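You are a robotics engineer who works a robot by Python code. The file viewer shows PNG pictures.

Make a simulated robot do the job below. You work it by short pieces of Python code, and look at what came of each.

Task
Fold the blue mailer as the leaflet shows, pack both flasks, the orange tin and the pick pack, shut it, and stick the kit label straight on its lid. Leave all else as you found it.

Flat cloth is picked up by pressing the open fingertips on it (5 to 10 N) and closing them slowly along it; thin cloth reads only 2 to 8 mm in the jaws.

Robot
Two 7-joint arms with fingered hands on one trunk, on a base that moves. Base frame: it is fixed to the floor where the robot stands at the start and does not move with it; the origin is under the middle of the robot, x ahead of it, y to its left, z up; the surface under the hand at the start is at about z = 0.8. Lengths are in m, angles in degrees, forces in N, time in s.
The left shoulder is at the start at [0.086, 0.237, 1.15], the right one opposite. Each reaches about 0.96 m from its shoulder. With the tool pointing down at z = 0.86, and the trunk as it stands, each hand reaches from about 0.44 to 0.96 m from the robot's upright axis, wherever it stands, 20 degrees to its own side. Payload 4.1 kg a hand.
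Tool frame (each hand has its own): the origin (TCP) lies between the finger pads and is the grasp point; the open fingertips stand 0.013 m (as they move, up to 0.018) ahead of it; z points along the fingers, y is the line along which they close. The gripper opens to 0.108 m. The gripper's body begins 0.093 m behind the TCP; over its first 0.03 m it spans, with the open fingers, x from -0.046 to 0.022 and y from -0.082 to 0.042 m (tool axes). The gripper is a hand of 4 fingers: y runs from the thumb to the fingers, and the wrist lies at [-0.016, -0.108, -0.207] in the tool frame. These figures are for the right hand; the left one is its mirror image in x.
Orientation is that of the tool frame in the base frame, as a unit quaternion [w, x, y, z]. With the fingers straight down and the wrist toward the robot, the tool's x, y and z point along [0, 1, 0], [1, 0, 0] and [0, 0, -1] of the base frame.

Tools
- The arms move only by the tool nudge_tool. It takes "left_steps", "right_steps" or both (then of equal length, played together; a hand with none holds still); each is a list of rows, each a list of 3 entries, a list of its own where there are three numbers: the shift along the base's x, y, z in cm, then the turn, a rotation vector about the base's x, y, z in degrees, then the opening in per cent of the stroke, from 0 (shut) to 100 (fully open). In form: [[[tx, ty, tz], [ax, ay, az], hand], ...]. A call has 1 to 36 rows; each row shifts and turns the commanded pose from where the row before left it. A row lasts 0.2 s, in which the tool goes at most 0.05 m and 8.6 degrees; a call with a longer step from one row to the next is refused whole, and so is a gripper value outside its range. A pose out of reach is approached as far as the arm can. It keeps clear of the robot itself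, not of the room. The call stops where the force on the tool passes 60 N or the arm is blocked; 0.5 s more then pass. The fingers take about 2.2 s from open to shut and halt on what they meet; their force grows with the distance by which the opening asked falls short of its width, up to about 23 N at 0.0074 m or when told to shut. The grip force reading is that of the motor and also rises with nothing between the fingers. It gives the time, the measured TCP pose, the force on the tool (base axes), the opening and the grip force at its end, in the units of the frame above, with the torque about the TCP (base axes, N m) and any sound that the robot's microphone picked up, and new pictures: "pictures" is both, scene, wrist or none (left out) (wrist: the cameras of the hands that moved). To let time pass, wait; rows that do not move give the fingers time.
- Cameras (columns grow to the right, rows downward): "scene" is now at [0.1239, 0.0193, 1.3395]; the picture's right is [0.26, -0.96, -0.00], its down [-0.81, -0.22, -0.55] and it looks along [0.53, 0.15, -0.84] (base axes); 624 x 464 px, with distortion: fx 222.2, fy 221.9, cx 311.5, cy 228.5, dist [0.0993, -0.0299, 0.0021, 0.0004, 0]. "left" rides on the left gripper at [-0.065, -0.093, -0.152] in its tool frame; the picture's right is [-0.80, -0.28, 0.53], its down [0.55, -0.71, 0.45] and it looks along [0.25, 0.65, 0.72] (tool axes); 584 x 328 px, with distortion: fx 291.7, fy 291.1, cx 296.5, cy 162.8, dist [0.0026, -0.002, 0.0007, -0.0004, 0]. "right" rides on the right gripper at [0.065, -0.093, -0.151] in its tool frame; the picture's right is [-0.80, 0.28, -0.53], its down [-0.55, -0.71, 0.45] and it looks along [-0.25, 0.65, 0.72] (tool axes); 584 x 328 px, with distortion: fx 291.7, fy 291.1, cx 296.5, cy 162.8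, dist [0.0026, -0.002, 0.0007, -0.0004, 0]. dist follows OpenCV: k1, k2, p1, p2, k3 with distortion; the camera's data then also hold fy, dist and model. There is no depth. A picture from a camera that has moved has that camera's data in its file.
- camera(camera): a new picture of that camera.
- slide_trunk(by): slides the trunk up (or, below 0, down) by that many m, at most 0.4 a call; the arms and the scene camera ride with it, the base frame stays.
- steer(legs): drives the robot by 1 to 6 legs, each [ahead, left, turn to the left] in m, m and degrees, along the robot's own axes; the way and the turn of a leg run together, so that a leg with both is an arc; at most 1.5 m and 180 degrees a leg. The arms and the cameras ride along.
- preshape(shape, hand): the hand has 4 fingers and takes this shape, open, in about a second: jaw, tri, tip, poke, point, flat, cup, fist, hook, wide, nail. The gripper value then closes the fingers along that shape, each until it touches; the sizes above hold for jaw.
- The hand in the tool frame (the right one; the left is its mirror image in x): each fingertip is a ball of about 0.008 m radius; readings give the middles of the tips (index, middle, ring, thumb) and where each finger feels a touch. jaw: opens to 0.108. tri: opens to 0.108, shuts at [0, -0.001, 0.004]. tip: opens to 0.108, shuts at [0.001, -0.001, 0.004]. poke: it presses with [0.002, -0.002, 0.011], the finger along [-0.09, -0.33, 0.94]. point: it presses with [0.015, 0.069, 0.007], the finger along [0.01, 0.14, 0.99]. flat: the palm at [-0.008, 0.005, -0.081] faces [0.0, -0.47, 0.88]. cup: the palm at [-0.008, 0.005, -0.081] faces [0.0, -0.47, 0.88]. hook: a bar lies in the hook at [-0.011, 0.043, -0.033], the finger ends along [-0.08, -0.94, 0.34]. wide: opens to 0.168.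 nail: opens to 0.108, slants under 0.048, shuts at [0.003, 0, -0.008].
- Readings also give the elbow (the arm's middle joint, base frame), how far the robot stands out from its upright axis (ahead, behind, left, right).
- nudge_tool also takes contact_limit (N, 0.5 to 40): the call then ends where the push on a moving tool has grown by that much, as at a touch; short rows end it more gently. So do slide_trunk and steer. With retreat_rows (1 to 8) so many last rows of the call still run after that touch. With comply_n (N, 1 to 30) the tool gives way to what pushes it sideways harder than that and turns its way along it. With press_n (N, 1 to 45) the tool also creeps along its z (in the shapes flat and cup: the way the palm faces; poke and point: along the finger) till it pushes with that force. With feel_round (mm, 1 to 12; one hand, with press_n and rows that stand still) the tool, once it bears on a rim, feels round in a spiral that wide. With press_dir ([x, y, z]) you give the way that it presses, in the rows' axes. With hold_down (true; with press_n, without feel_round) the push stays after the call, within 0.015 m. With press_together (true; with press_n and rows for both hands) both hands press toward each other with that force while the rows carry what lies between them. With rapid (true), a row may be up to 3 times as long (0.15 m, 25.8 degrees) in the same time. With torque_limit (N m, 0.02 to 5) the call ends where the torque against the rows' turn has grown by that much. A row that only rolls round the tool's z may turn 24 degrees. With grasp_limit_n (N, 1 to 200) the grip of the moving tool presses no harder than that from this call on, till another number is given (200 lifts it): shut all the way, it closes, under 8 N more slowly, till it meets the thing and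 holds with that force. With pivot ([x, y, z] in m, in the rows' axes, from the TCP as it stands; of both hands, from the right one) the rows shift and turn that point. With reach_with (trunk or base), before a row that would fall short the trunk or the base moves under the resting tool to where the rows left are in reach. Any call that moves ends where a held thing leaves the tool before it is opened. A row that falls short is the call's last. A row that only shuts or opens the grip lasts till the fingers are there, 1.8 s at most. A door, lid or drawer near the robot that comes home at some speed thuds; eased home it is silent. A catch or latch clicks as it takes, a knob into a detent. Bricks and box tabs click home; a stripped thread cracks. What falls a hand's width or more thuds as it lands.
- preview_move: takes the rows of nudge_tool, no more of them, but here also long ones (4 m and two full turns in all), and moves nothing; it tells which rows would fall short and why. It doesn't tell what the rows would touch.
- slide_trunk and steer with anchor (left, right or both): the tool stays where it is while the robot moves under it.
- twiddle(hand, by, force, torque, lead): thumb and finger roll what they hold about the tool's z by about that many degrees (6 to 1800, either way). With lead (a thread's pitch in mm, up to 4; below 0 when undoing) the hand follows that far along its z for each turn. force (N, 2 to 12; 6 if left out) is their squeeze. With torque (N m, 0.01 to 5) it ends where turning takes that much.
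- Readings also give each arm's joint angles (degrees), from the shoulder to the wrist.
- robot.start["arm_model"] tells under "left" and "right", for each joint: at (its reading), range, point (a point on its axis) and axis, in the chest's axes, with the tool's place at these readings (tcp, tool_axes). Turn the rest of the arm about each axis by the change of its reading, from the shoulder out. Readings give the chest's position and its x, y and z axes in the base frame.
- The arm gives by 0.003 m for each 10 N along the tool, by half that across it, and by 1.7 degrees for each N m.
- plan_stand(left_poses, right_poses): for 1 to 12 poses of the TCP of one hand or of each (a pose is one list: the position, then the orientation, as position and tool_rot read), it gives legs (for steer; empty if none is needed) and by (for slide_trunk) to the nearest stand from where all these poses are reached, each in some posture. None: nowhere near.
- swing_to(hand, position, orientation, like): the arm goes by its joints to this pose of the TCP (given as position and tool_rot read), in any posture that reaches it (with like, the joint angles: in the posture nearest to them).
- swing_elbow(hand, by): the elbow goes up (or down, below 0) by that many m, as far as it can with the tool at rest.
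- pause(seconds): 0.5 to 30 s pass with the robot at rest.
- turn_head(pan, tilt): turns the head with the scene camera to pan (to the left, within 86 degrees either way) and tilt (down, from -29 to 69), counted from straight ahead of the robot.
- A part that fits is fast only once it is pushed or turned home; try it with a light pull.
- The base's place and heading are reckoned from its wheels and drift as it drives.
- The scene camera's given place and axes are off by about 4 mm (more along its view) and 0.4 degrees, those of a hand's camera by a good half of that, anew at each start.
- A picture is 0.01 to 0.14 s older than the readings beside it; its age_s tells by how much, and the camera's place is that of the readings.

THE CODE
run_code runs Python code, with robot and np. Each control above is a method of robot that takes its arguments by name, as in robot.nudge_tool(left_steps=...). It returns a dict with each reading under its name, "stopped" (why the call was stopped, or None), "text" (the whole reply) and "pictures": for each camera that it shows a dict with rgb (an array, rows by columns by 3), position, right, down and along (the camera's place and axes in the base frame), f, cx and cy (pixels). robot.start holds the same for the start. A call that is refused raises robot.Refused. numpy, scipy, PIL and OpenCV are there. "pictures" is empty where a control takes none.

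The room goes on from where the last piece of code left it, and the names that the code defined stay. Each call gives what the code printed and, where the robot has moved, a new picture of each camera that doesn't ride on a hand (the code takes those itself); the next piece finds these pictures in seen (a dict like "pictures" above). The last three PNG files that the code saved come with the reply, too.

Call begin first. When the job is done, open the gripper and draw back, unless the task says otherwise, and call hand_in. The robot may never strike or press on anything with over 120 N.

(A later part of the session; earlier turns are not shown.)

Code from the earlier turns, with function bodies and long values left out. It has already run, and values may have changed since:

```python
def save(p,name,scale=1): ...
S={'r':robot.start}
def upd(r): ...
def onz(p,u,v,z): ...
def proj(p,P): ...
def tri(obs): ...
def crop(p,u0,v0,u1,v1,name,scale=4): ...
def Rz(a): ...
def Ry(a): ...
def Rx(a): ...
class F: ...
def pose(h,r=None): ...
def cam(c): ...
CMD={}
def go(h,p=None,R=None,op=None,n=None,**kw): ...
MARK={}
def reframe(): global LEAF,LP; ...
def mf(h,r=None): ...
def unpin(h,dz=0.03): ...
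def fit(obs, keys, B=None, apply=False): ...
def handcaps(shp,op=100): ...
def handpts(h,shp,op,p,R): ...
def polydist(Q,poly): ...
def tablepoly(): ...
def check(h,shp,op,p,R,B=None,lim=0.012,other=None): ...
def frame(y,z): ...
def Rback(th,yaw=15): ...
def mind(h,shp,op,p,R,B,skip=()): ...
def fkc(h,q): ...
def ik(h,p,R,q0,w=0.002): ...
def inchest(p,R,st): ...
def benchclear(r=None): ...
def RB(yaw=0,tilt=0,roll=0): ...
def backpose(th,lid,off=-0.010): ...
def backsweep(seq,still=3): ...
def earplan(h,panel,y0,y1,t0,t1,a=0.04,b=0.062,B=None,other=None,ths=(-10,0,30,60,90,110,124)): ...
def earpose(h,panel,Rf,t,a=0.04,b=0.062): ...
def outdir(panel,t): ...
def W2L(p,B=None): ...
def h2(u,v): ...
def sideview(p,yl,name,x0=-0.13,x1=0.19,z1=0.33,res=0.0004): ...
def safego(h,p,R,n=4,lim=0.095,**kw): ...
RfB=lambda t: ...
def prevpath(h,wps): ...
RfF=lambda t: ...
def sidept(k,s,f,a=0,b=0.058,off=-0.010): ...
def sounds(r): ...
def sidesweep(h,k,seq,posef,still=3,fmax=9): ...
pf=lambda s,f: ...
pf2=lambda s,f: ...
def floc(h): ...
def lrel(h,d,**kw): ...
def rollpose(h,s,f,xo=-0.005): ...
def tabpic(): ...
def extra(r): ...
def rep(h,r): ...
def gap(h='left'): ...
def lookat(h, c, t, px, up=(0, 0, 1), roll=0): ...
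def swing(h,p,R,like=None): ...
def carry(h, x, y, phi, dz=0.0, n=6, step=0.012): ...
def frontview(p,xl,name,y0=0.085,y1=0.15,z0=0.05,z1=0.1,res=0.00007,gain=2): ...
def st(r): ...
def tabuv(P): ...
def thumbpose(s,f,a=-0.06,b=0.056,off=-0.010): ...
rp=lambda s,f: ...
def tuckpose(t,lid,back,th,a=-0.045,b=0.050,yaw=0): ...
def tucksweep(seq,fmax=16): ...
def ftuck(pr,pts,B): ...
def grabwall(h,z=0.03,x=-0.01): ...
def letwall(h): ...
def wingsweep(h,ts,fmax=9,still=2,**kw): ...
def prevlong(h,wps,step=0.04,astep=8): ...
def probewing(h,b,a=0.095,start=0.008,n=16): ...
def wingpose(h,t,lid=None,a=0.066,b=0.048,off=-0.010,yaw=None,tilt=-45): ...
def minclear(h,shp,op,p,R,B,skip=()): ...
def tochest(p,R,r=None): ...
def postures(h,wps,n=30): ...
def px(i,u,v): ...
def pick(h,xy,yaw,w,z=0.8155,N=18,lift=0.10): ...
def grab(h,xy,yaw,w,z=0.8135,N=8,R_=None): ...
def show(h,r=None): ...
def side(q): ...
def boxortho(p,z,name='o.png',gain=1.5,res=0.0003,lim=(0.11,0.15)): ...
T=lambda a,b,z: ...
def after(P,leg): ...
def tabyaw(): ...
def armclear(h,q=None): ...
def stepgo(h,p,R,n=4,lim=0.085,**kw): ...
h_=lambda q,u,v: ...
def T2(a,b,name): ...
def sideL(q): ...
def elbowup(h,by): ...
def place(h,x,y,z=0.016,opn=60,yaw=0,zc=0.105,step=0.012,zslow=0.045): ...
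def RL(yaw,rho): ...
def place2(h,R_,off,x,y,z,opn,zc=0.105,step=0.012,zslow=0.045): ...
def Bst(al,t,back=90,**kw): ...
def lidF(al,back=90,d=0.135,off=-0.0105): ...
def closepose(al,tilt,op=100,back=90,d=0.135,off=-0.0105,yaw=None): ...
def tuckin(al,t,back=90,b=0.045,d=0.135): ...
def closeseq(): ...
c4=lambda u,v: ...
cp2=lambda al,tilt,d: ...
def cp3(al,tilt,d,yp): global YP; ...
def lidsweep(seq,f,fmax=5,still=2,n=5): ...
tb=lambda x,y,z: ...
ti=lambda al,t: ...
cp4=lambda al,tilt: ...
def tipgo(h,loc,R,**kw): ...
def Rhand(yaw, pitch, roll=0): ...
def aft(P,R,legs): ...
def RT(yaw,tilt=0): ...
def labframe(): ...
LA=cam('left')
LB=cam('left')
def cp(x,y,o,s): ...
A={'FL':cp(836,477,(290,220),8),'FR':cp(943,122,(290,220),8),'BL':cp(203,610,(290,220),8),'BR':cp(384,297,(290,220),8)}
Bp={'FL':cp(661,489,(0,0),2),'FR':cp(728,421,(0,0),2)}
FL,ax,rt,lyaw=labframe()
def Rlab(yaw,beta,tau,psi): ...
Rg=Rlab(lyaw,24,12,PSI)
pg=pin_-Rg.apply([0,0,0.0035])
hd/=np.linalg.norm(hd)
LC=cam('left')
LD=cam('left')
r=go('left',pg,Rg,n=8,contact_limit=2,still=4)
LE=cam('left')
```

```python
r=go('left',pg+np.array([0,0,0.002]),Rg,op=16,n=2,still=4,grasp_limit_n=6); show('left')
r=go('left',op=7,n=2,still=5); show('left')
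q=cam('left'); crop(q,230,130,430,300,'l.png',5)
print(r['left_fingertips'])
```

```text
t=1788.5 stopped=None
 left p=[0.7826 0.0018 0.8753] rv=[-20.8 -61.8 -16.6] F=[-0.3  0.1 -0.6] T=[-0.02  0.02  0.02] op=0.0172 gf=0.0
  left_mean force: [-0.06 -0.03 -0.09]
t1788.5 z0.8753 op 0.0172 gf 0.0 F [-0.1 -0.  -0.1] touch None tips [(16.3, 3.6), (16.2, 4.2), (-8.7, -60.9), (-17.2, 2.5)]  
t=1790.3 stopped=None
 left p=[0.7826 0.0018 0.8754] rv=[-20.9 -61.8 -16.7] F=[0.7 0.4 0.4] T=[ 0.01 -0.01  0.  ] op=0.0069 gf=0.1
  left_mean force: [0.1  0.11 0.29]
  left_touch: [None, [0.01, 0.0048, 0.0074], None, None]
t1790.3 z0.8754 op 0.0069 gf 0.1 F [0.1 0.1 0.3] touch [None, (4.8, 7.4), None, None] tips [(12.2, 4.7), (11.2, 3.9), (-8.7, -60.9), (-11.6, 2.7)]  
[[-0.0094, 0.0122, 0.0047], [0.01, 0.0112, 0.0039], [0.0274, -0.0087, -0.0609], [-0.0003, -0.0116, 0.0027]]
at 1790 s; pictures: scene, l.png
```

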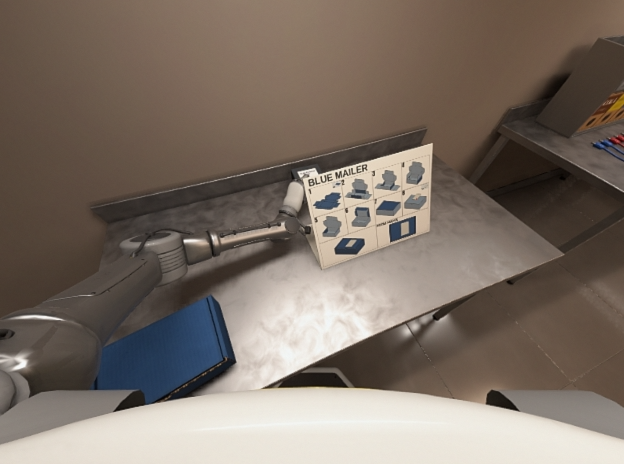

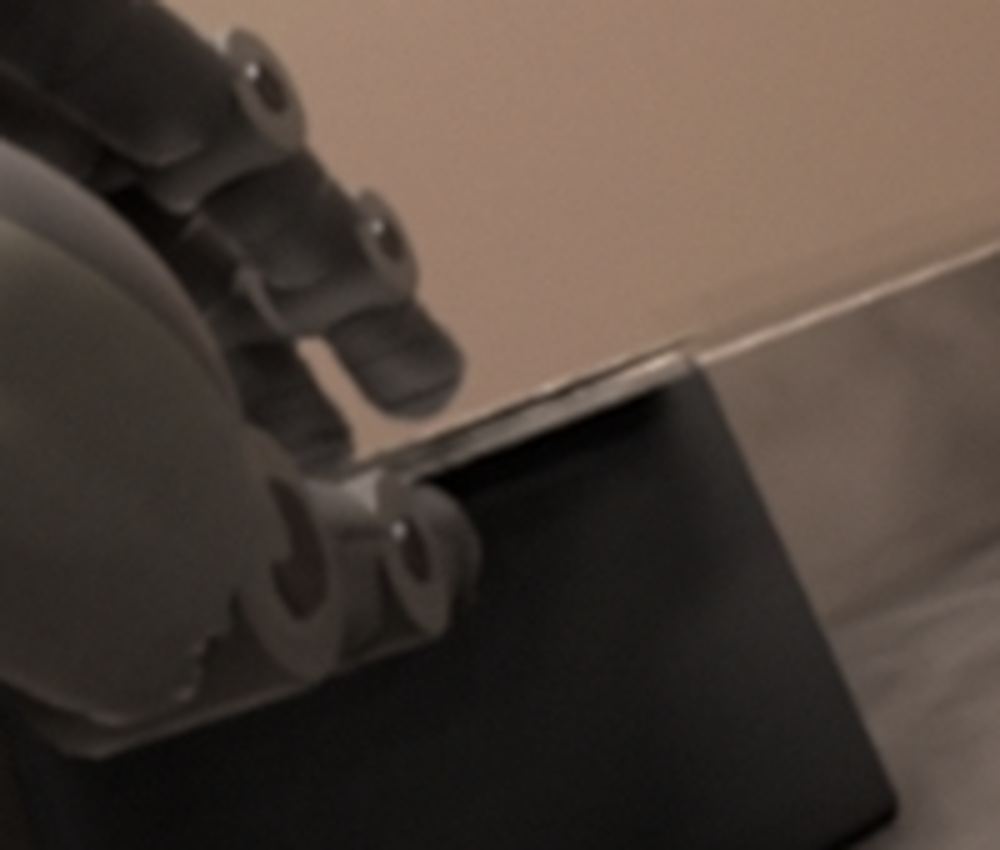

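```python
r=go('left',pg+np.array([0,0,0.005]),Rg,n=2,still=1,quiet=True); show('left')
r=go('left',op=0,n=2,still=8,grasp_limit_n=6); show('left')
q=cam('left'); crop(q,230,130,430,300,'l.png',5)
print(r['left_fingertips'])
p=cam('scene'); crop(p,270,150,340,220,'s.png',12)
```

```text
t1791.1 z0.8795 op 0.0068 gf 0.1 F [-0.4 -0.1 -0.3] touch None tips [(12.2, 4.7), (11.2, 3.9), (-8.7, -60.9), (-11.6, 2.7)]  
t=1794.0 stopped=None
 left p=[0.7818 0.0002 0.8799] rv=[-20.9 -62.  -16.8] F=[ 1.3  0.1 -0.5] T=[ 0.02 -0.01 -0.02] op=0.0007 gf=5.6
  left_mean force: [-0.21  0.24  0.95]
  left_touch: [[-0.0081, -0.0014, 0.0067], [0.0113, 0.0037, 0.0089], None, [-0.0017, -0.006, -0.0072]]
t1794.0 z0.8799 op 0.0007 gf 5.6 F [-0.2  0.2  1. ] touch [(-1.4, 6.7), (3.7, 8.9), None, (-6.0, -7.2)] tips [(6.6, 3.7), (8.0, 4.0), (-5.2, -70.5), (-9.0, 3.2)]  
[[-0.009, 0.0066, 0.0037], [0.0086, 0.008, 0.004], [0.0269, -0.0052, -0.0705], [-0.0004, -0.009, 0.0032]]
at 1794 s; pictures: scene, l.png, s.png
```

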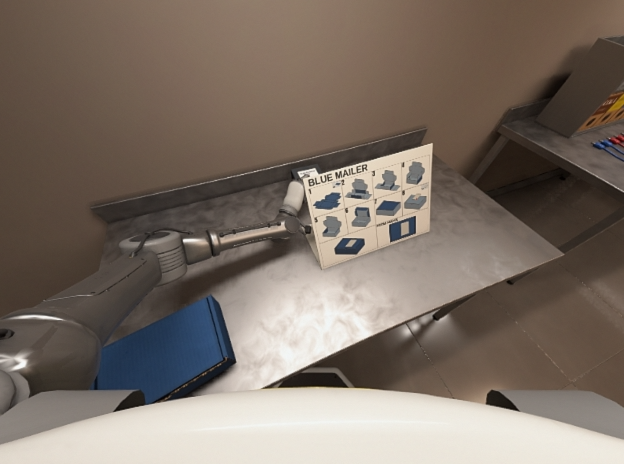

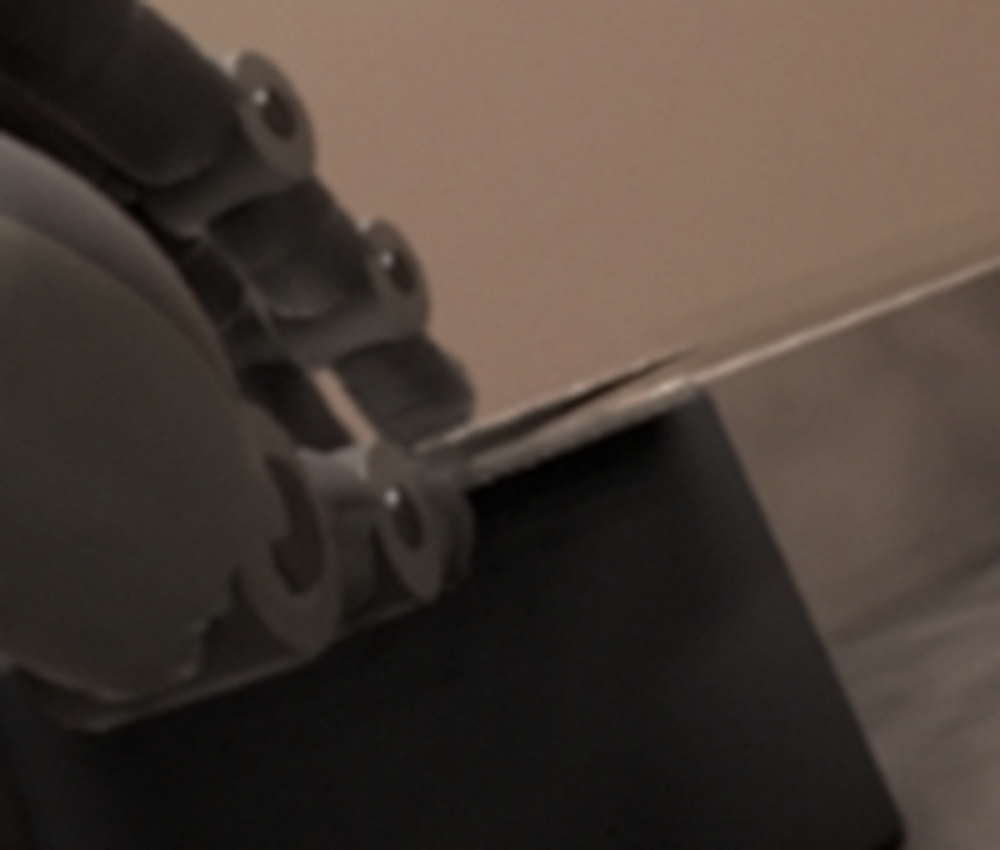

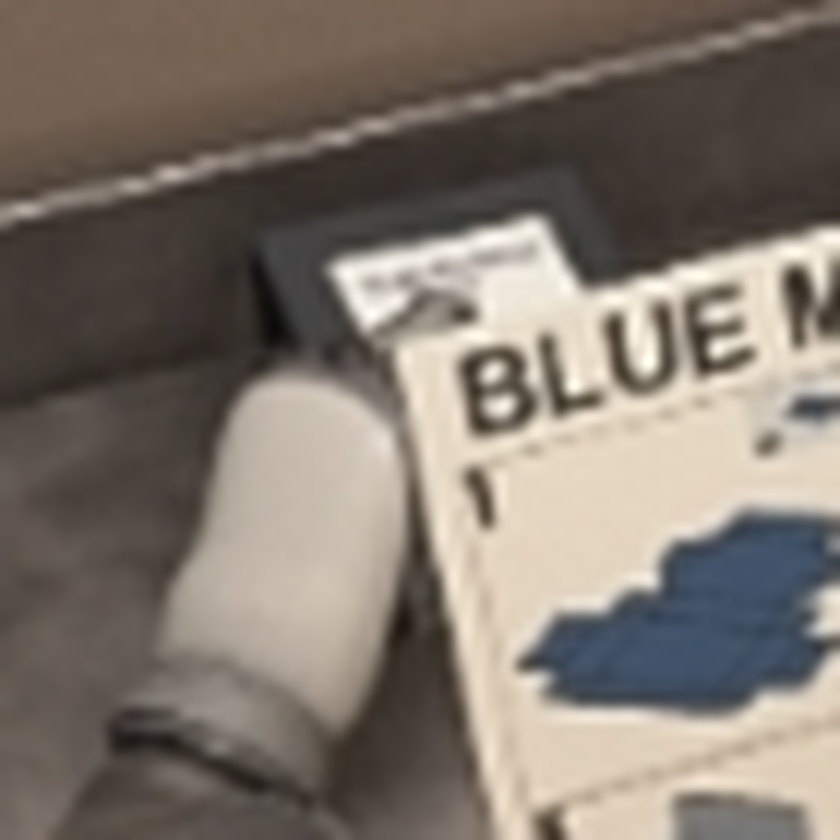

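```python
p0=CMD['left'][0].copy()
for dz,da in ((0.008,0.0005),(0.018,0.002)):
    r=go('left',p0+np.array([0,0,dz])+ax*da,Rg,n=4,still=4,quiet=True); show('left'); print(r['stopped'], r.get('sound'))
q=cam('left'); crop(q,230,130,430,300,'l.png',5)
p=cam('scene'); crop(p,270,150,340,220,'s.png',12)
```

```text
t1796.1 z0.8878 op 0.0009 gf 6.2 F [-0.2  0.   0.5] touch [(-0.6, 5.4), (1.4, 6.7), None, (-3.2, -2.9)] tips [(6.6, 3.7), (7.2, 4.1), (-5.2, -70.5), (-8.1, 2.6)]  
None None
t1798.2 z0.8973 op 0.0011 gf 6.0 F [-0.  -0.3  0.3] touch [(0.8, 5.7), (1.2, 4.6), None, (-0.9, 1.0)] tips [(5.9, 3.0), (7.2, 4.1), (-5.2, -70.5), (-7.5, 1.7)]  
None None
at 1798 s; pictures: scene, l.png, s.png
```

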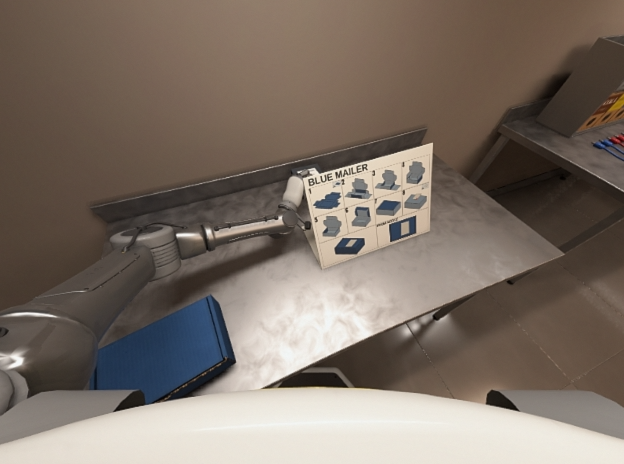

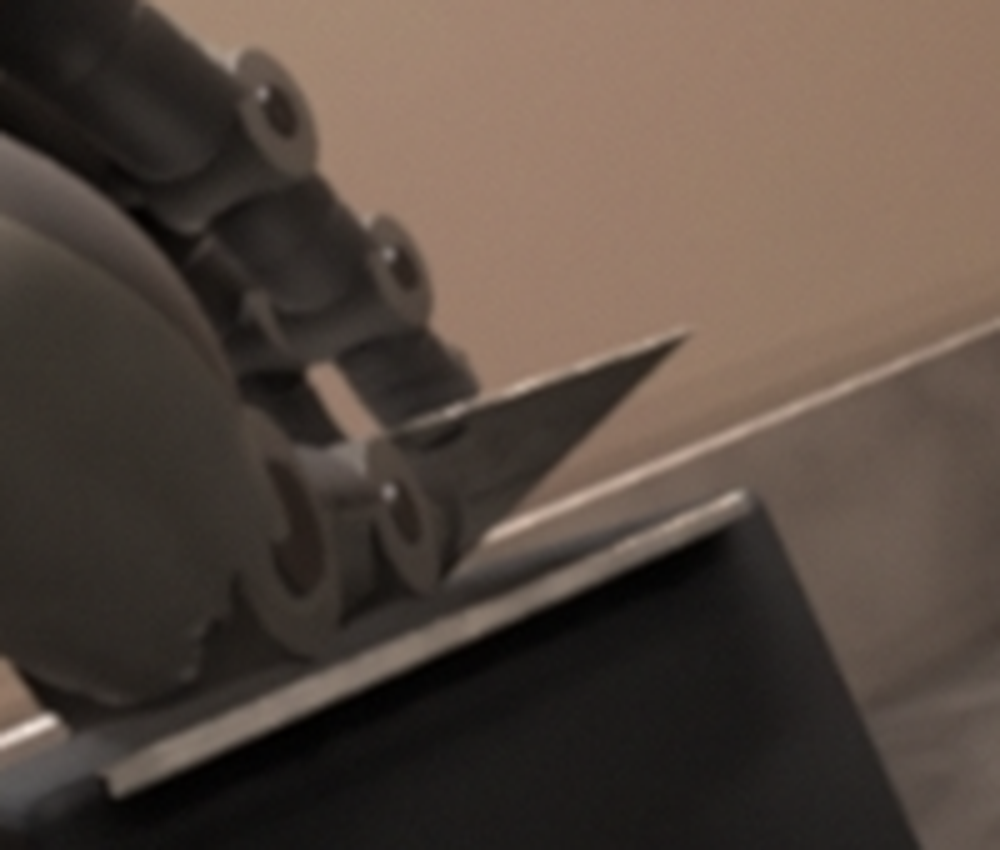

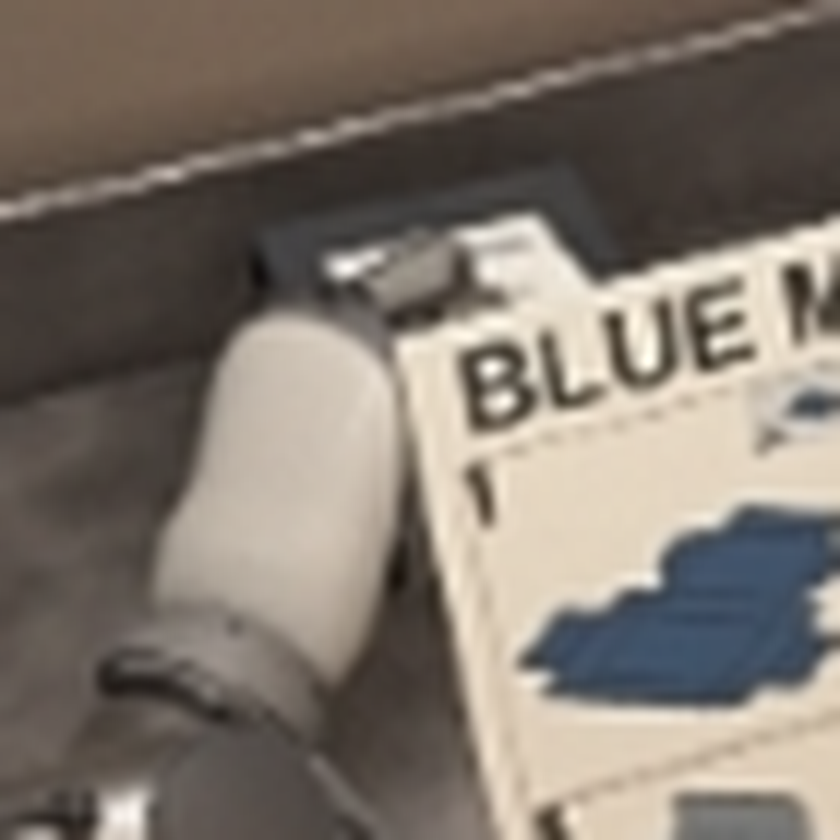

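```python
for dz,da in ((0.032,0.004),(0.05,0.007),(0.07,0.007)):
    r=go('left',p0+np.array([0,0,dz])+ax*da,Rg,n=5,still=3,quiet=True); show('left'); print(r['stopped'], r.get('sound'))
    if r['stopped']: break
q=cam('left'); crop(q,230,130,430,328,'l.png',5)
p=cam('scene'); crop(p,260,135,340,215,'s.png',11)
```

```text
t1800.3 z0.9116 op 0.0000 gf 5.6 F [-0.2 -0.5 -0. ] touch [(1.0, 4.9), (0.1, 5.0), None, (0.3, 2.7)] tips [(5.9, 3.0), (6.0, 3.9), (-5.2, -70.5), (-6.2, 3.2)]  
None None
t1802.4 z0.9289 op 0.0000 gf 6.2 F [-0.  -0.4  0.3] touch [(0.1, 5.0), (-0.7, 4.0), None, (0.1, 3.6)] tips [(5.9, 3.0), (6.0, 3.9), (-5.2, -70.5), (-6.2, 3.2)]  
None None
t1804.5 z0.9496 op 0.0000 gf 6.2 F [-0.1 -0.   0.2] touch [(0.4, 4.0), (-0.2, 2.7), None, (0.4, 2.8)] tips [(5.9, 3.0), (6.0, 3.9), (-5.2, -70.5), (-6.2, 3.2)]  
None None
at 1805 s; pictures: scene, l.png, s.png
```

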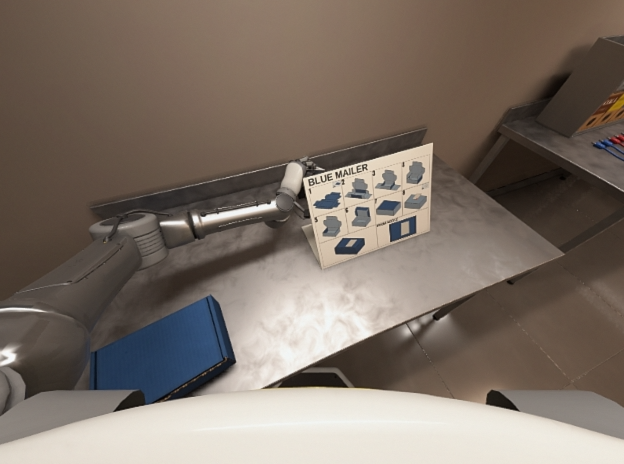

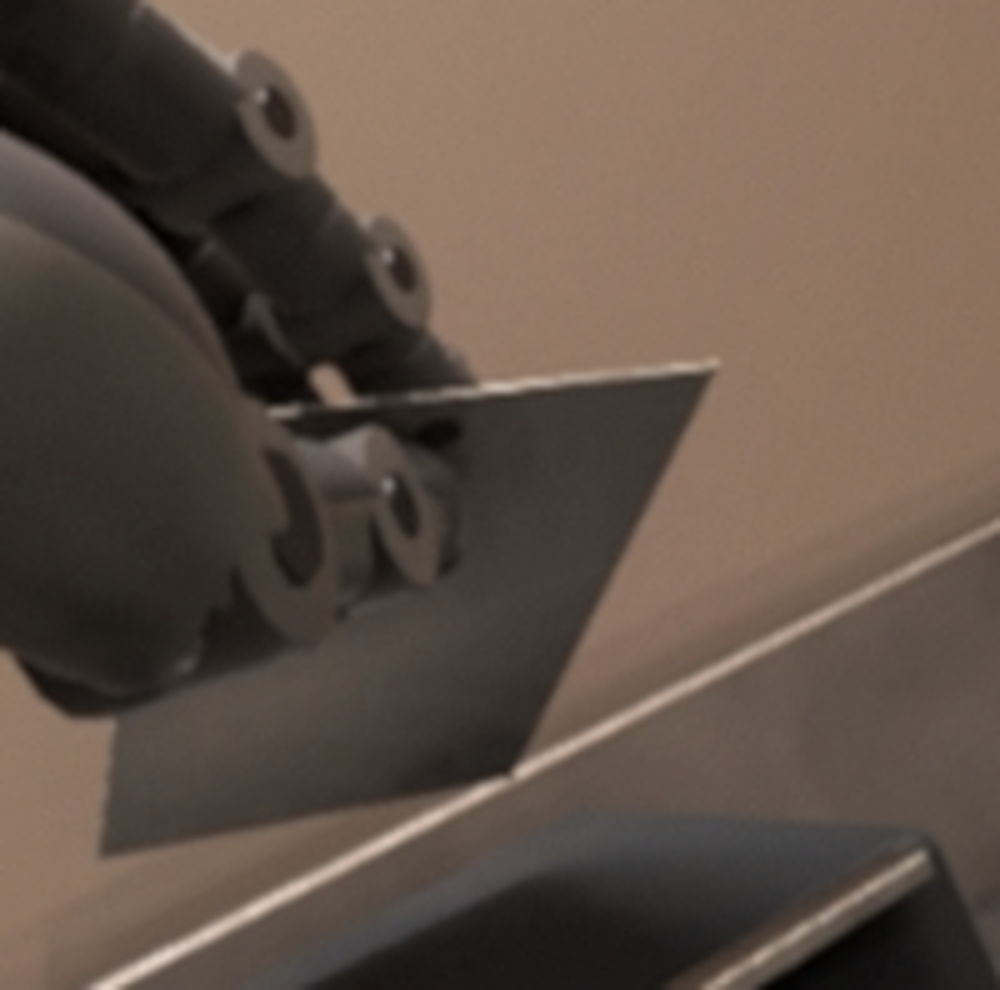

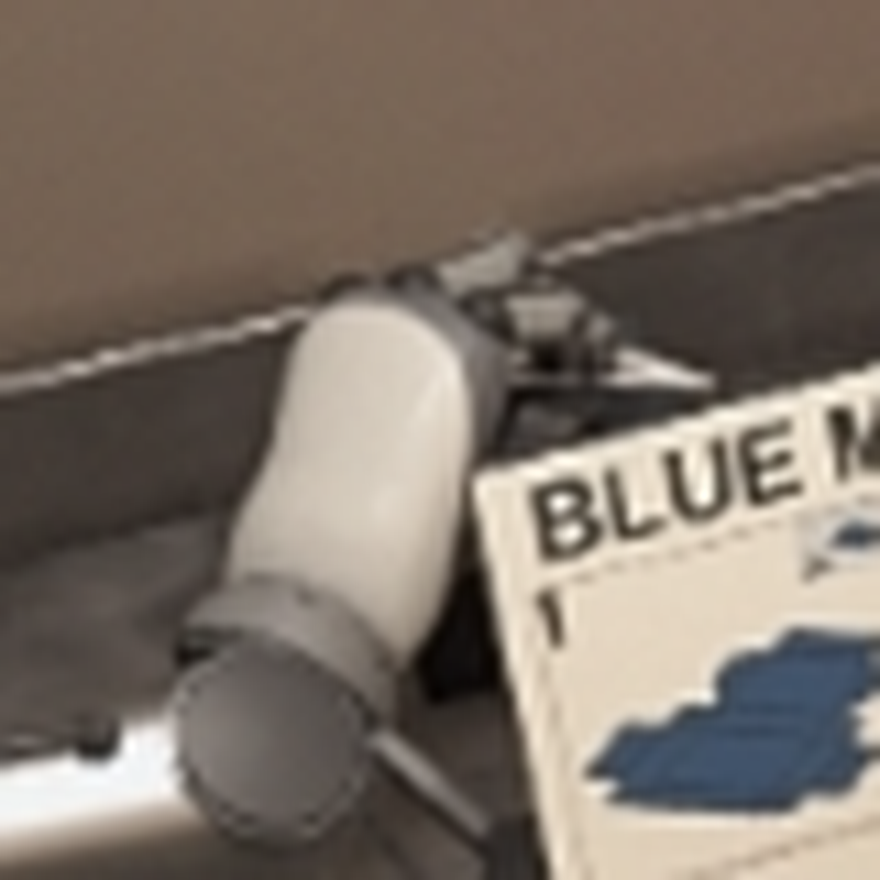

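```python
q0=q
pc=CMD['left'][0].copy()
r=go('left',pc-rt*0.07+np.array([0,0,0.005]),Rg,n=6,quiet=True,contact_limit=5); print(r['stopped'],armclear('left'))
r=go('left',pc-rt*0.16+np.array([0,0,0.04])-ax*0.02,Rg,n=8,quiet=True); print(r['stopped'],armclear('left')); show('left')
q=cam('left'); crop(q,230,130,430,328,'l.png',5)
```

```text
None {'box': 0.192, 'leaf': 0.158, 'wall': 0.266, 'low': 0.147}
None {'box': 0.19, 'leaf': 0.222, 'wall': 0.279, 'low': 0.181}
t1809.9 z0.9899 op 0.0000 gf 5.6 F [ 0.1 -0.6 -0.8] touch [(0.0, 2.2), (-0.3, 3.8), None, (-1.6, 2.8)] tips [(5.8, 3.6), (6.0, 3.9), (-5.2, -70.5), (-7.2, 1.9)]
at 1810 s; pictures: scene, l.png
```

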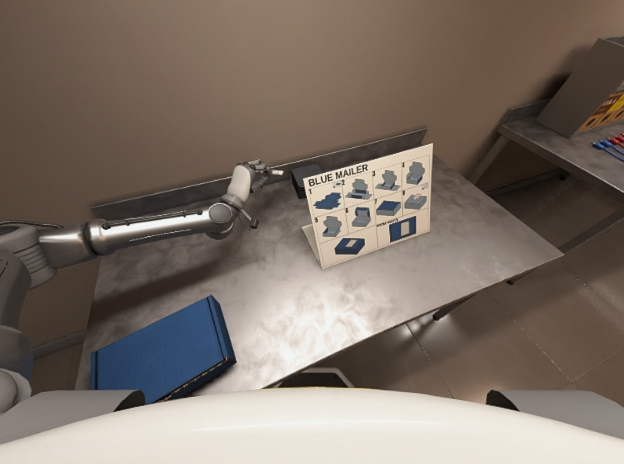

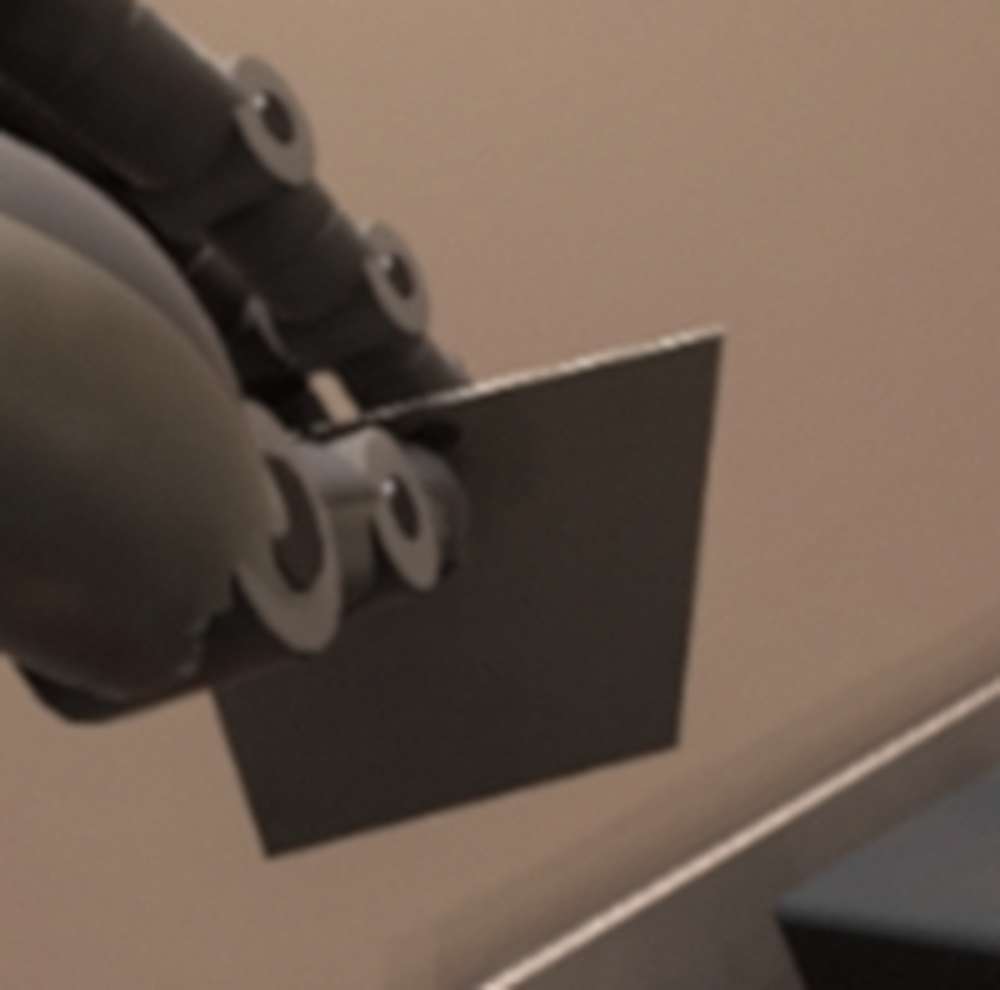

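```python
from scipy.optimize import least_squares
import cv2
LW,LL=0.0765,0.114
CT=np.array([-0.065,-0.093,-0.152])
def toolcam(q,h='left'):
    P,R=pose(h); return dict(q,position=R.inv().apply(np.array(q['position'])-P),right=R.inv().apply(q['right']),down=R.inv().apply(q['down']),along=R.inv().apply(q['along']))
TC=toolcam(q); print(np.round(TC['position'],4))
LC_={'FL':np.array([-LL/2,LW/2,0]),'FR':np.array([-LL/2,-LW/2,0]),'BL':np.array([LL/2,LW/2,0]),'BR':np.array([LL/2,-LW/2,0])}
RH0=Rhand(0,0)
def labpose(x):   # label frame in the tool frame: x=[psi,bend,twist,cx,cy,cz]
    return (RH0.inv()*Rz(x[0])*Rx(x[2])*Ry(x[1])), np.array(x[3:6])
def fitlab(corners,edges,x0=None,wp=1.0):
    def res(x):
        R,c=labpose(x); o=[]
        for k,uv in corners.items(): o+=list(proj(TC,c+R.apply(LC_[k]))[0]-uv)
        for (a,b),uv in edges:
            pa,pb=proj(TC,c+R.apply(LC_[a]))[0],proj(TC,c+R.apply(LC_[b]))[0]; d=(pb-pa)/np.linalg.norm(pb-pa); w=np.array(uv)-pa
            o.append(d[0]*w[1]-d[1]*w[0])
        o.append(wp*R.inv().apply(np.array([0,-0.0003,0.003])-c)[2]/0.001)
        return o
    s=least_squares(res,x0 if x0 is not None else [45,0,0,0.03,0,0.035],x_scale=[1,1,1,.001,.001,.001])
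    R,c=labpose(s.x); pin=R.inv().apply(np.array([0,0,0.003])-c)
    print('psi,bend,twist',np.round(s.x[:3],1),'pinch from front %.4f from left %.4f off %.4f'%(pin[0]+LL/2,LW/2-pin[1],pin[2]),'rms',round(float(np.sqrt(np.mean(s.fun**2))),2))
    return s.x
c5=lambda x,y: np.array(cp(x,y,(230,130),5))
x0=fitlab({'FR':c5(718,361),'BR':c5(513,775),'BL':c5(101,856)},[(('FL','FR'),c5(270,413)),(('FL','BL'),c5(117,720))])
x1=fitlab({'FR':c5(724,330),'BR':c5(678,745),'BL':c5(267,858)},[(('FL','FR'),c5(360,418)),(('FL','BL'),c5(212,685))])
q=cam('left'); crop(q,230,130,430,328,'l.png',5)
```

```text
[-0.0646 -0.0917 -0.1517]
psi,bend,twist [43.9  3.7  1.8] pinch from front 0.0138 from left 0.0298 off -0.0008 rms 0.66
psi,bend,twist [28.5  6.3  3.3] pinch from front 0.0104 from left 0.0287 off -0.0008 rms 0.66
at 1810 s; pictures: l.png
```

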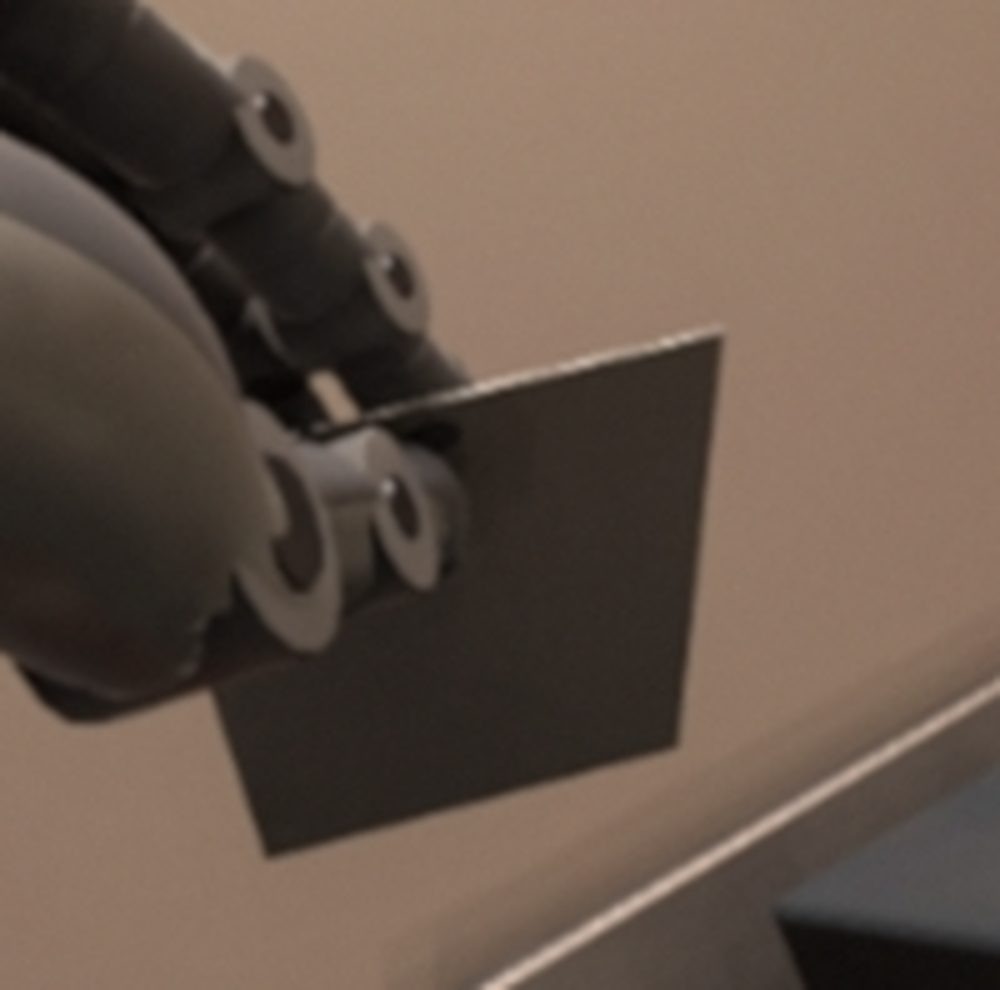

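```python
Rt,ct=labpose(x1)
Rw=CMD['left'][1]*Rt; print('label axes now',np.round(Rw.as_matrix(),2), np.round(Rw.as_euler('ZYX',degrees=True),1))
yw=Rw.as_euler('ZYX',degrees=True)[0]
Rn=Rz(yw-10)*Ry(-2)*Rt.inv()
pn=CMD['left'][0]+np.array([0,0.02,0.08])
print(np.round(pn,3),'wrist',np.round(pn+Rn.apply([0.016,-0.108,-0.207]),3),'cam uv',np.round(tabuv(pn+Rn.apply(CT)),3))
print(prevlong('left',[(pn,Rn)]))
```

```text
label axes now [[ 0.84 -0.    0.54]
 [ 0.07  0.99 -0.1 ]
 [-0.54  0.12  0.83]] [ 4.6 32.5  8.3]
[0.719 0.168 1.07 ] wrist [0.573 0.289 0.932] cam uv [0.414 0.489]
every row is in reach
at 1810 s; pictures: scene
```

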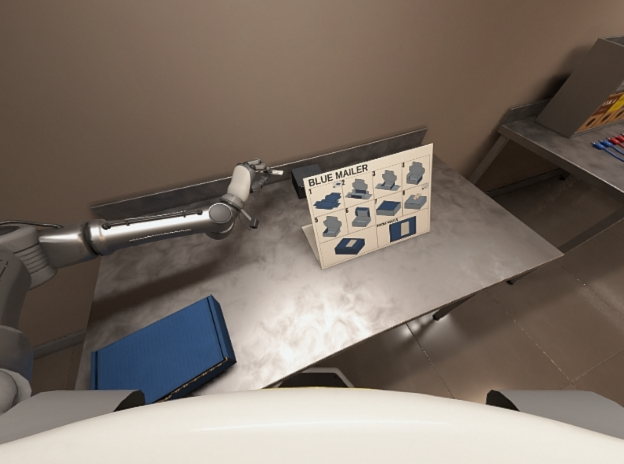

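```python
r=go('left',pn,Rn,n=6,quiet=True); print(r['stopped'],armclear('left')); show('left')
qa=cam('left'); crop(qa,230,130,430,328,'a.png',5)
r=robot.pause(seconds=1.0); upd(r); show('left')
qb=cam('left'); crop(qb,230,130,430,328,'b.png',5)
```

```text
None {'box': 0.19, 'leaf': 0.257, 'wall': 0.226, 'low': 0.135}
t1811.7 z1.0697 op 0.0000 gf 6.1 F [-0.5  0.3  0. ] touch [(0.1, 3.2), (-0.3, 2.2), None, (-1.0, 2.8)] tips [(5.8, 3.6), (6.0, 3.9), (-5.2, -70.5), (-7.5, 2.8)]  
t1812.7 z1.0693 op 0.0000 gf 6.1 F [0.1 0.1 0. ] touch [(0.5, 3.8), (0.0, 4.6), None, (-1.3, 4.0)] tips [(4.9, 4.3), (6.0, 3.9), (-5.2, -70.5), (-7.5, 2.8)]
at 1813 s; pictures: scene, a.png, b.png
```

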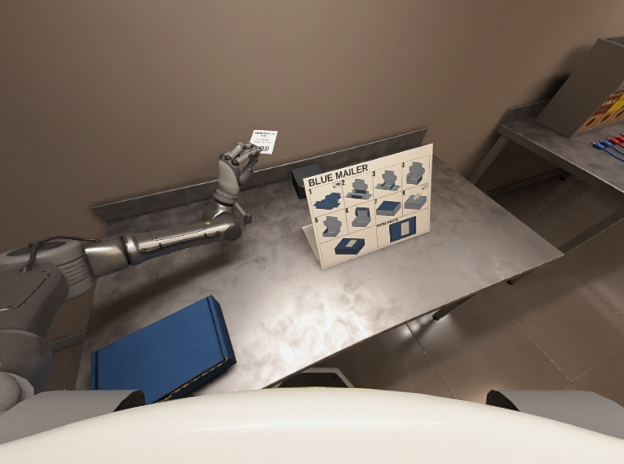

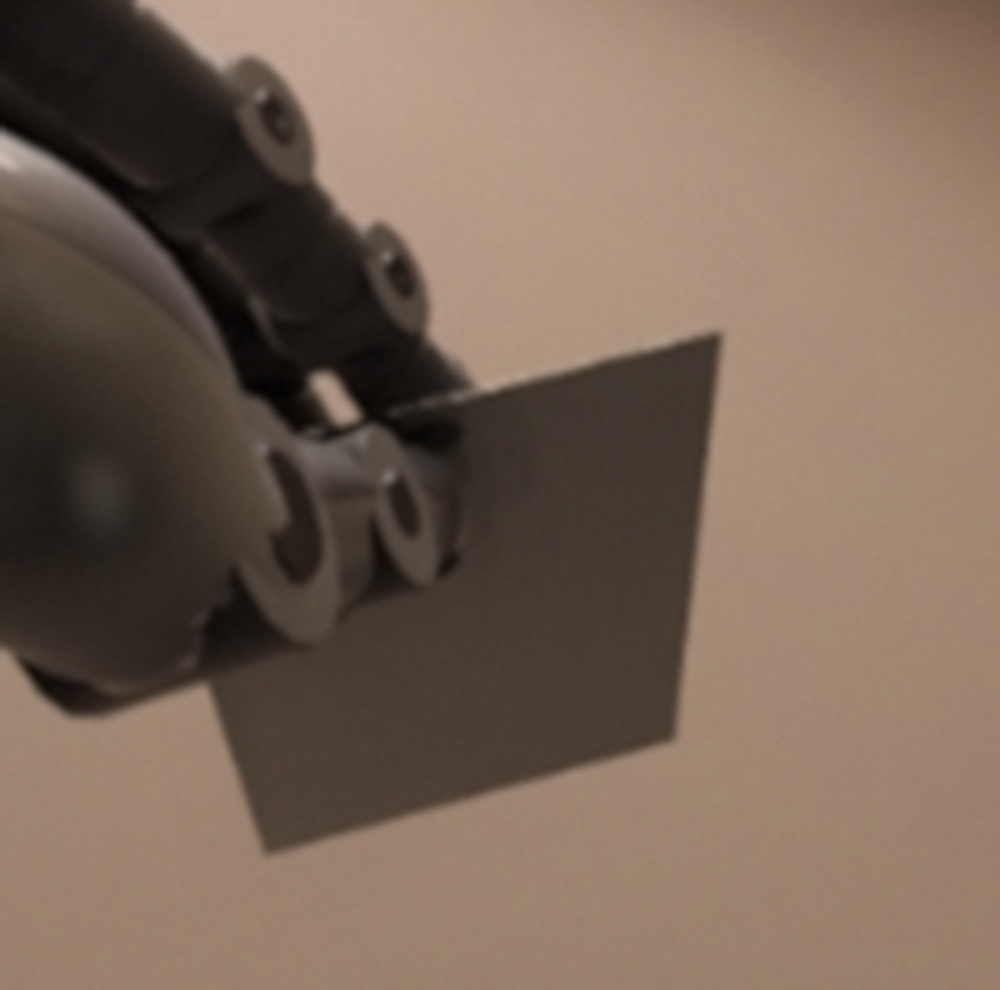

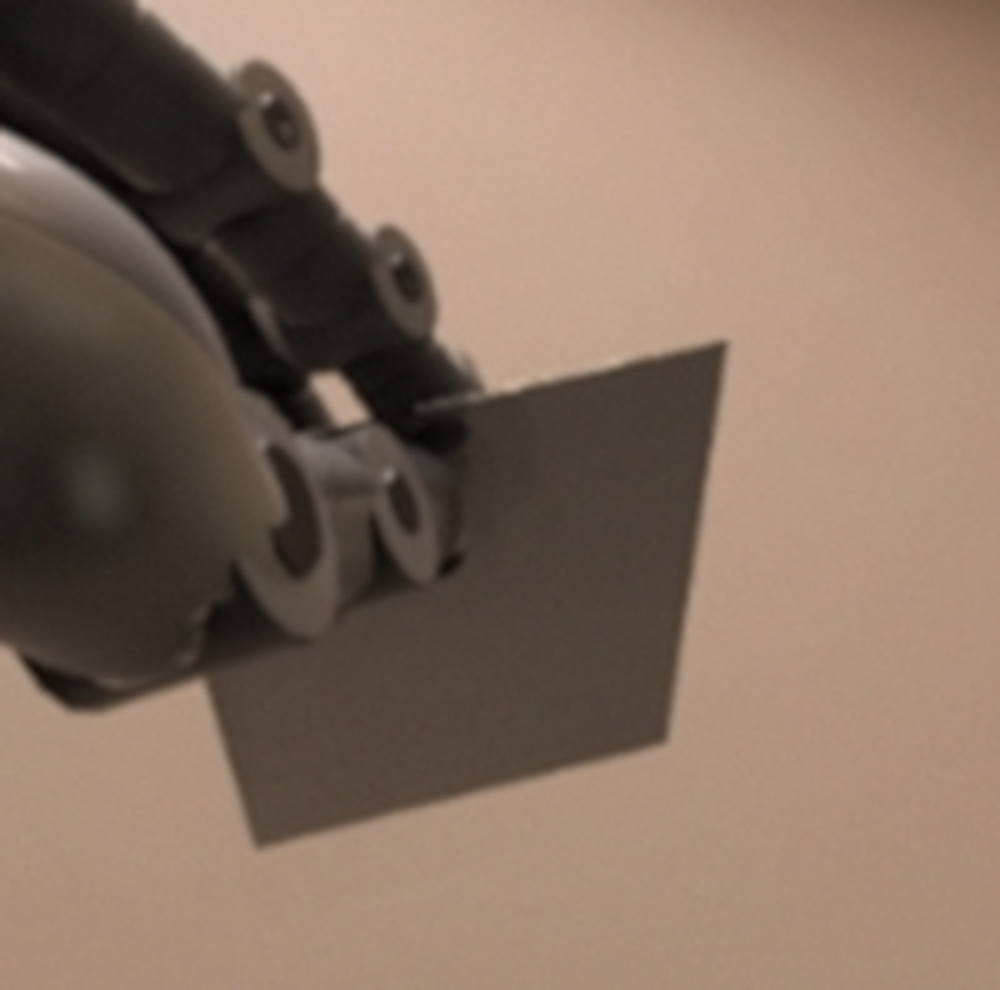

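```python
xa=fitlab({'FR':c5(722,331),'BR':c5(675,739),'BL':c5(265,856)},[(('FL','FR'),c5(400,411)),(('FL','BL'),c5(209,680))],x1)
xb=fitlab({'FR':c5(728,339),'BR':c5(666,741),'BL':c5(257,850)},[(('FL','FR'),c5(425,406)),(('FL','BL'),c5(204,678))],x1)
for x,tips in ((x0,[[-0.009,0.0059,0.003],[0.0086,0.006,0.0039],[-0.0004,-0.0062,0.0032]]),(xb,[S['r']['left_fingertips'][i] for i in (0,1,3)])):
    R,c=labpose(x)
    for t in tips:
        l=R.inv().apply(np.array(t)-c); print('  from front %.4f from left %.4f off %.4f'%(l[0]+LL/2,LW/2-l[1],l[2]))
print(S['r']['left_fingertips'],S['r']['left_touch'])
print(S['r']['left_joint angles'])
q=cam('left'); crop(q,230,130,430,328,'a.png',5)
p=cam('scene'); crop(p,210,115,290,195,'s.png',11)
```

```text
psi,bend,twist [28.6  5.7  2.7] pinch from front 0.0099 from left 0.0288 off -0.0007 rms 0.61
psi,bend,twist [29.4  5.1  3.5] pinch from front 0.0100 from left 0.0286 off -0.0006 rms 0.56
  from front 0.0071 from left 0.0361 off 0.0049
  from front 0.0200 from left 0.0241 off 0.0055
  from front 0.0140 from left 0.0304 off -0.0070
  from front 0.0056 from left 0.0380 off 0.0045
  from front 0.0146 from left 0.0210 off 0.0054
  from front 0.0098 from left 0.0302 off -0.0080
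[[-0.0104, 0.0049, 0.0043], [0.0088, 0.006, 0.0039], [0.0269, -0.0052, -0.0705], [-0.0015, -0.0075, 0.0028]] [[-0.0104, 0.0005, 0.0038], [0.0088, 0.0, 0.0046], None, [-0.0011, -0.0013, 0.004]]
[41.9, 47.7, -70.2, 90.6, 72.7, 68.8, -19.0]
at 1813 s; pictures: a.png, s.png
```

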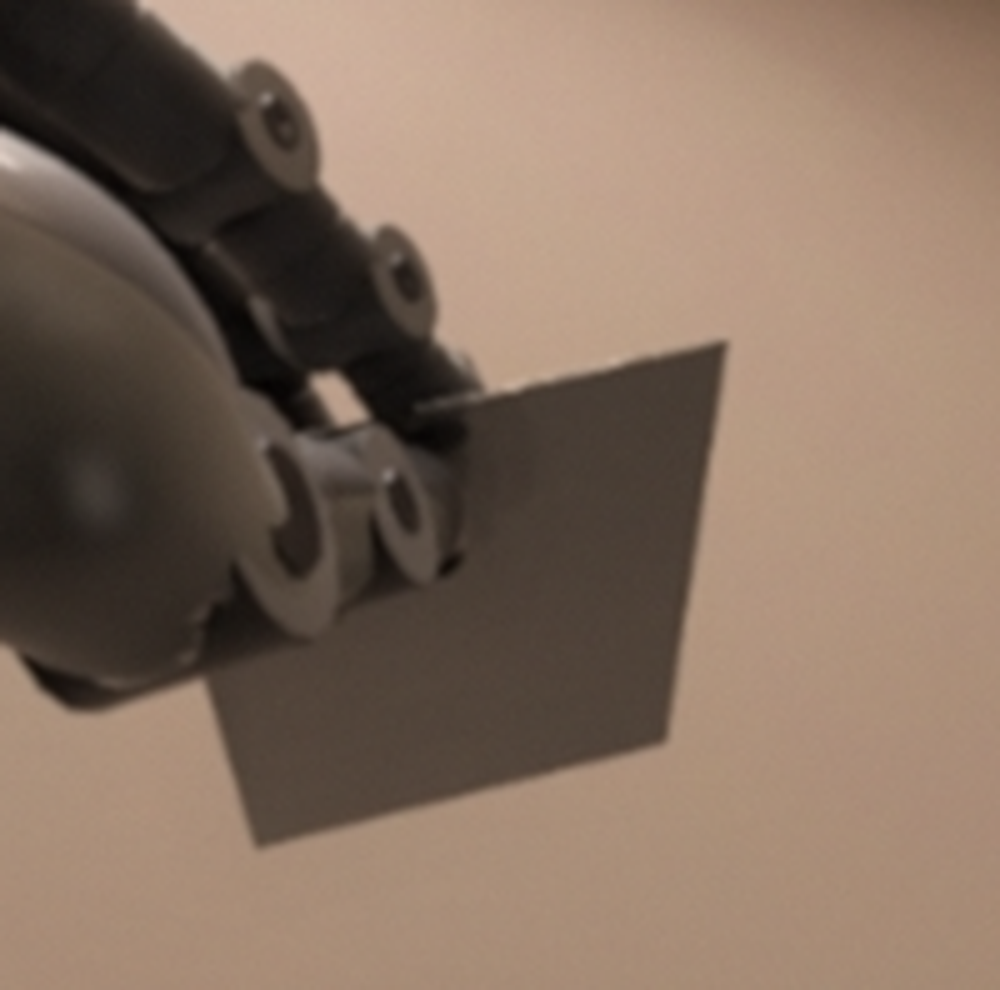

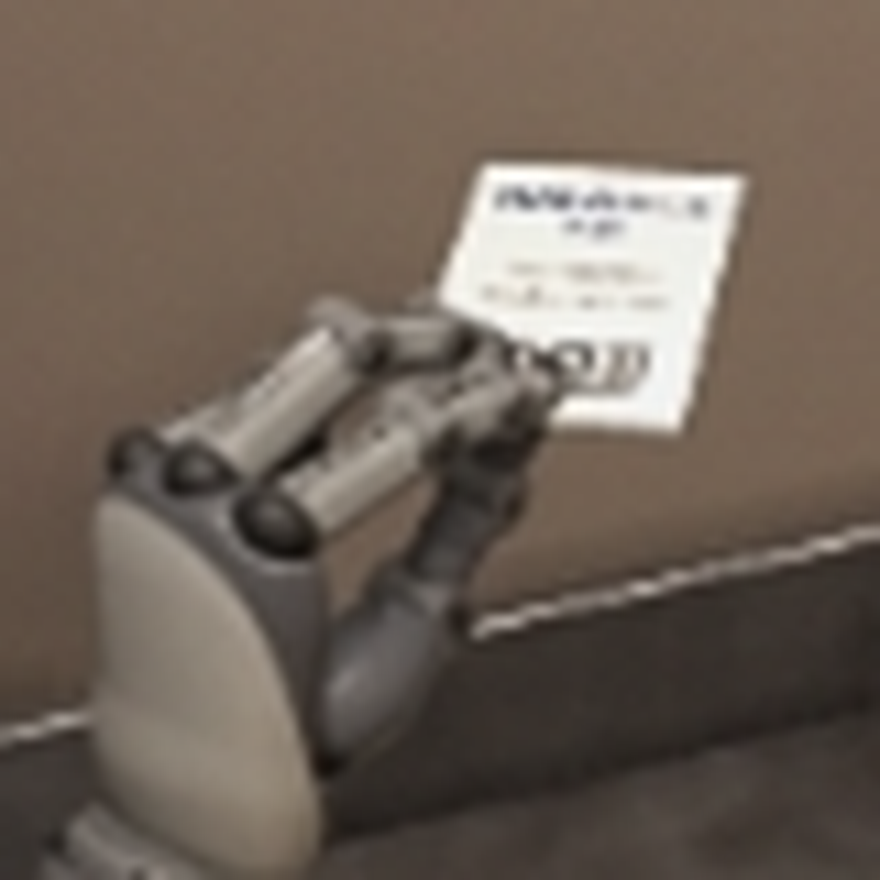

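```python
Rt,ct=labpose(xb)
Rn=Rz(-8)*Ry(-7)*Rt.inv()
pn=np.array([0.70,0.17,1.17])
print(prevlong('left',[(pn,Rn)]))
r=go('left',pn,Rn,n=5,quiet=True); print(r['stopped'],armclear('left'),r['left_joint angles']); show('left')
r=robot.steer(legs=[[-0.30,0,0]]); print(r['stopped'], r['robot x, y, heading']); upd(r); reframe(); show('left')
print(armclear('left'))
q=cam('left'); crop(q,230,130,430,328,'a.png',5)
```

```text
every row is in reach
None {'box': 0.245, 'leaf': 0.247, 'wall': 0.23, 'low': 0.224} [45.1, 55.6, -66.2, 102.8, 75.6, 64.4, -20.1]
t1814.2 z1.1714 op 0.0000 gf 6.0 F [ 0.6 -0.9  0.4] touch [(0.5, 4.3), (0.0, 4.0), None, (-0.7, 3.8)] tips [(6.6, 4.9), (6.0, 3.9), (-5.2, -70.5), (-7.5, 2.8)]  
None [-0.3185, 0.0057, -0.6]
box [0.5171 0.3445 0.    ] 30.1679 {'corner': array([0.3062, 0.4819, 0.8   ]), 'backleft': array([0.9446, 0.7523, 0.8   ]), 'frontright': array([ 0.5833, -0.1844,  0.8   ]), 'bench': array([-0.0391,  0.652 ,  0.8   ]), 'rum': array([0.5535, 0.0327, 0.82  ]), 'tin': array([ 0.6298, -0.0873,  0.82  ]), 'picks': array([ 0.7418, -0.2017,  0.82  ]), 'punch': array([0.7937, 0.1214, 0.8145]), 'labFR': array([ 1.0943, -0.0509,  0.874 ]), 'labFL': array([1.0692, 0.0223, 0.874 ]), 'labBR': array([ 1.2039, -0.0144,  0.874 ]), 'labBL': array([1.1792, 0.0587, 0.874 ]), 'disp': array([1.0924, 0.0501, 0.8016]), 'punchdir': array([0.7936, 0.1714, 0.8147])}
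t1816.9 z1.1689 op 0.0000 gf 5.2 F [-0.1  0.1 -0.3] touch [(-0.7, 3.7), (-0.1, 3.9), None, (-0.7, 4.1)] tips [(5.6, 4.5), (6.0, 3.9), (-5.2, -70.5), (-7.5, 2.8)]  
{'box': 0.153, 'leaf': 0.38, 'wall': 0.511, 'low': 0.223}
at 1817 s; pictures: scene, a.png
```

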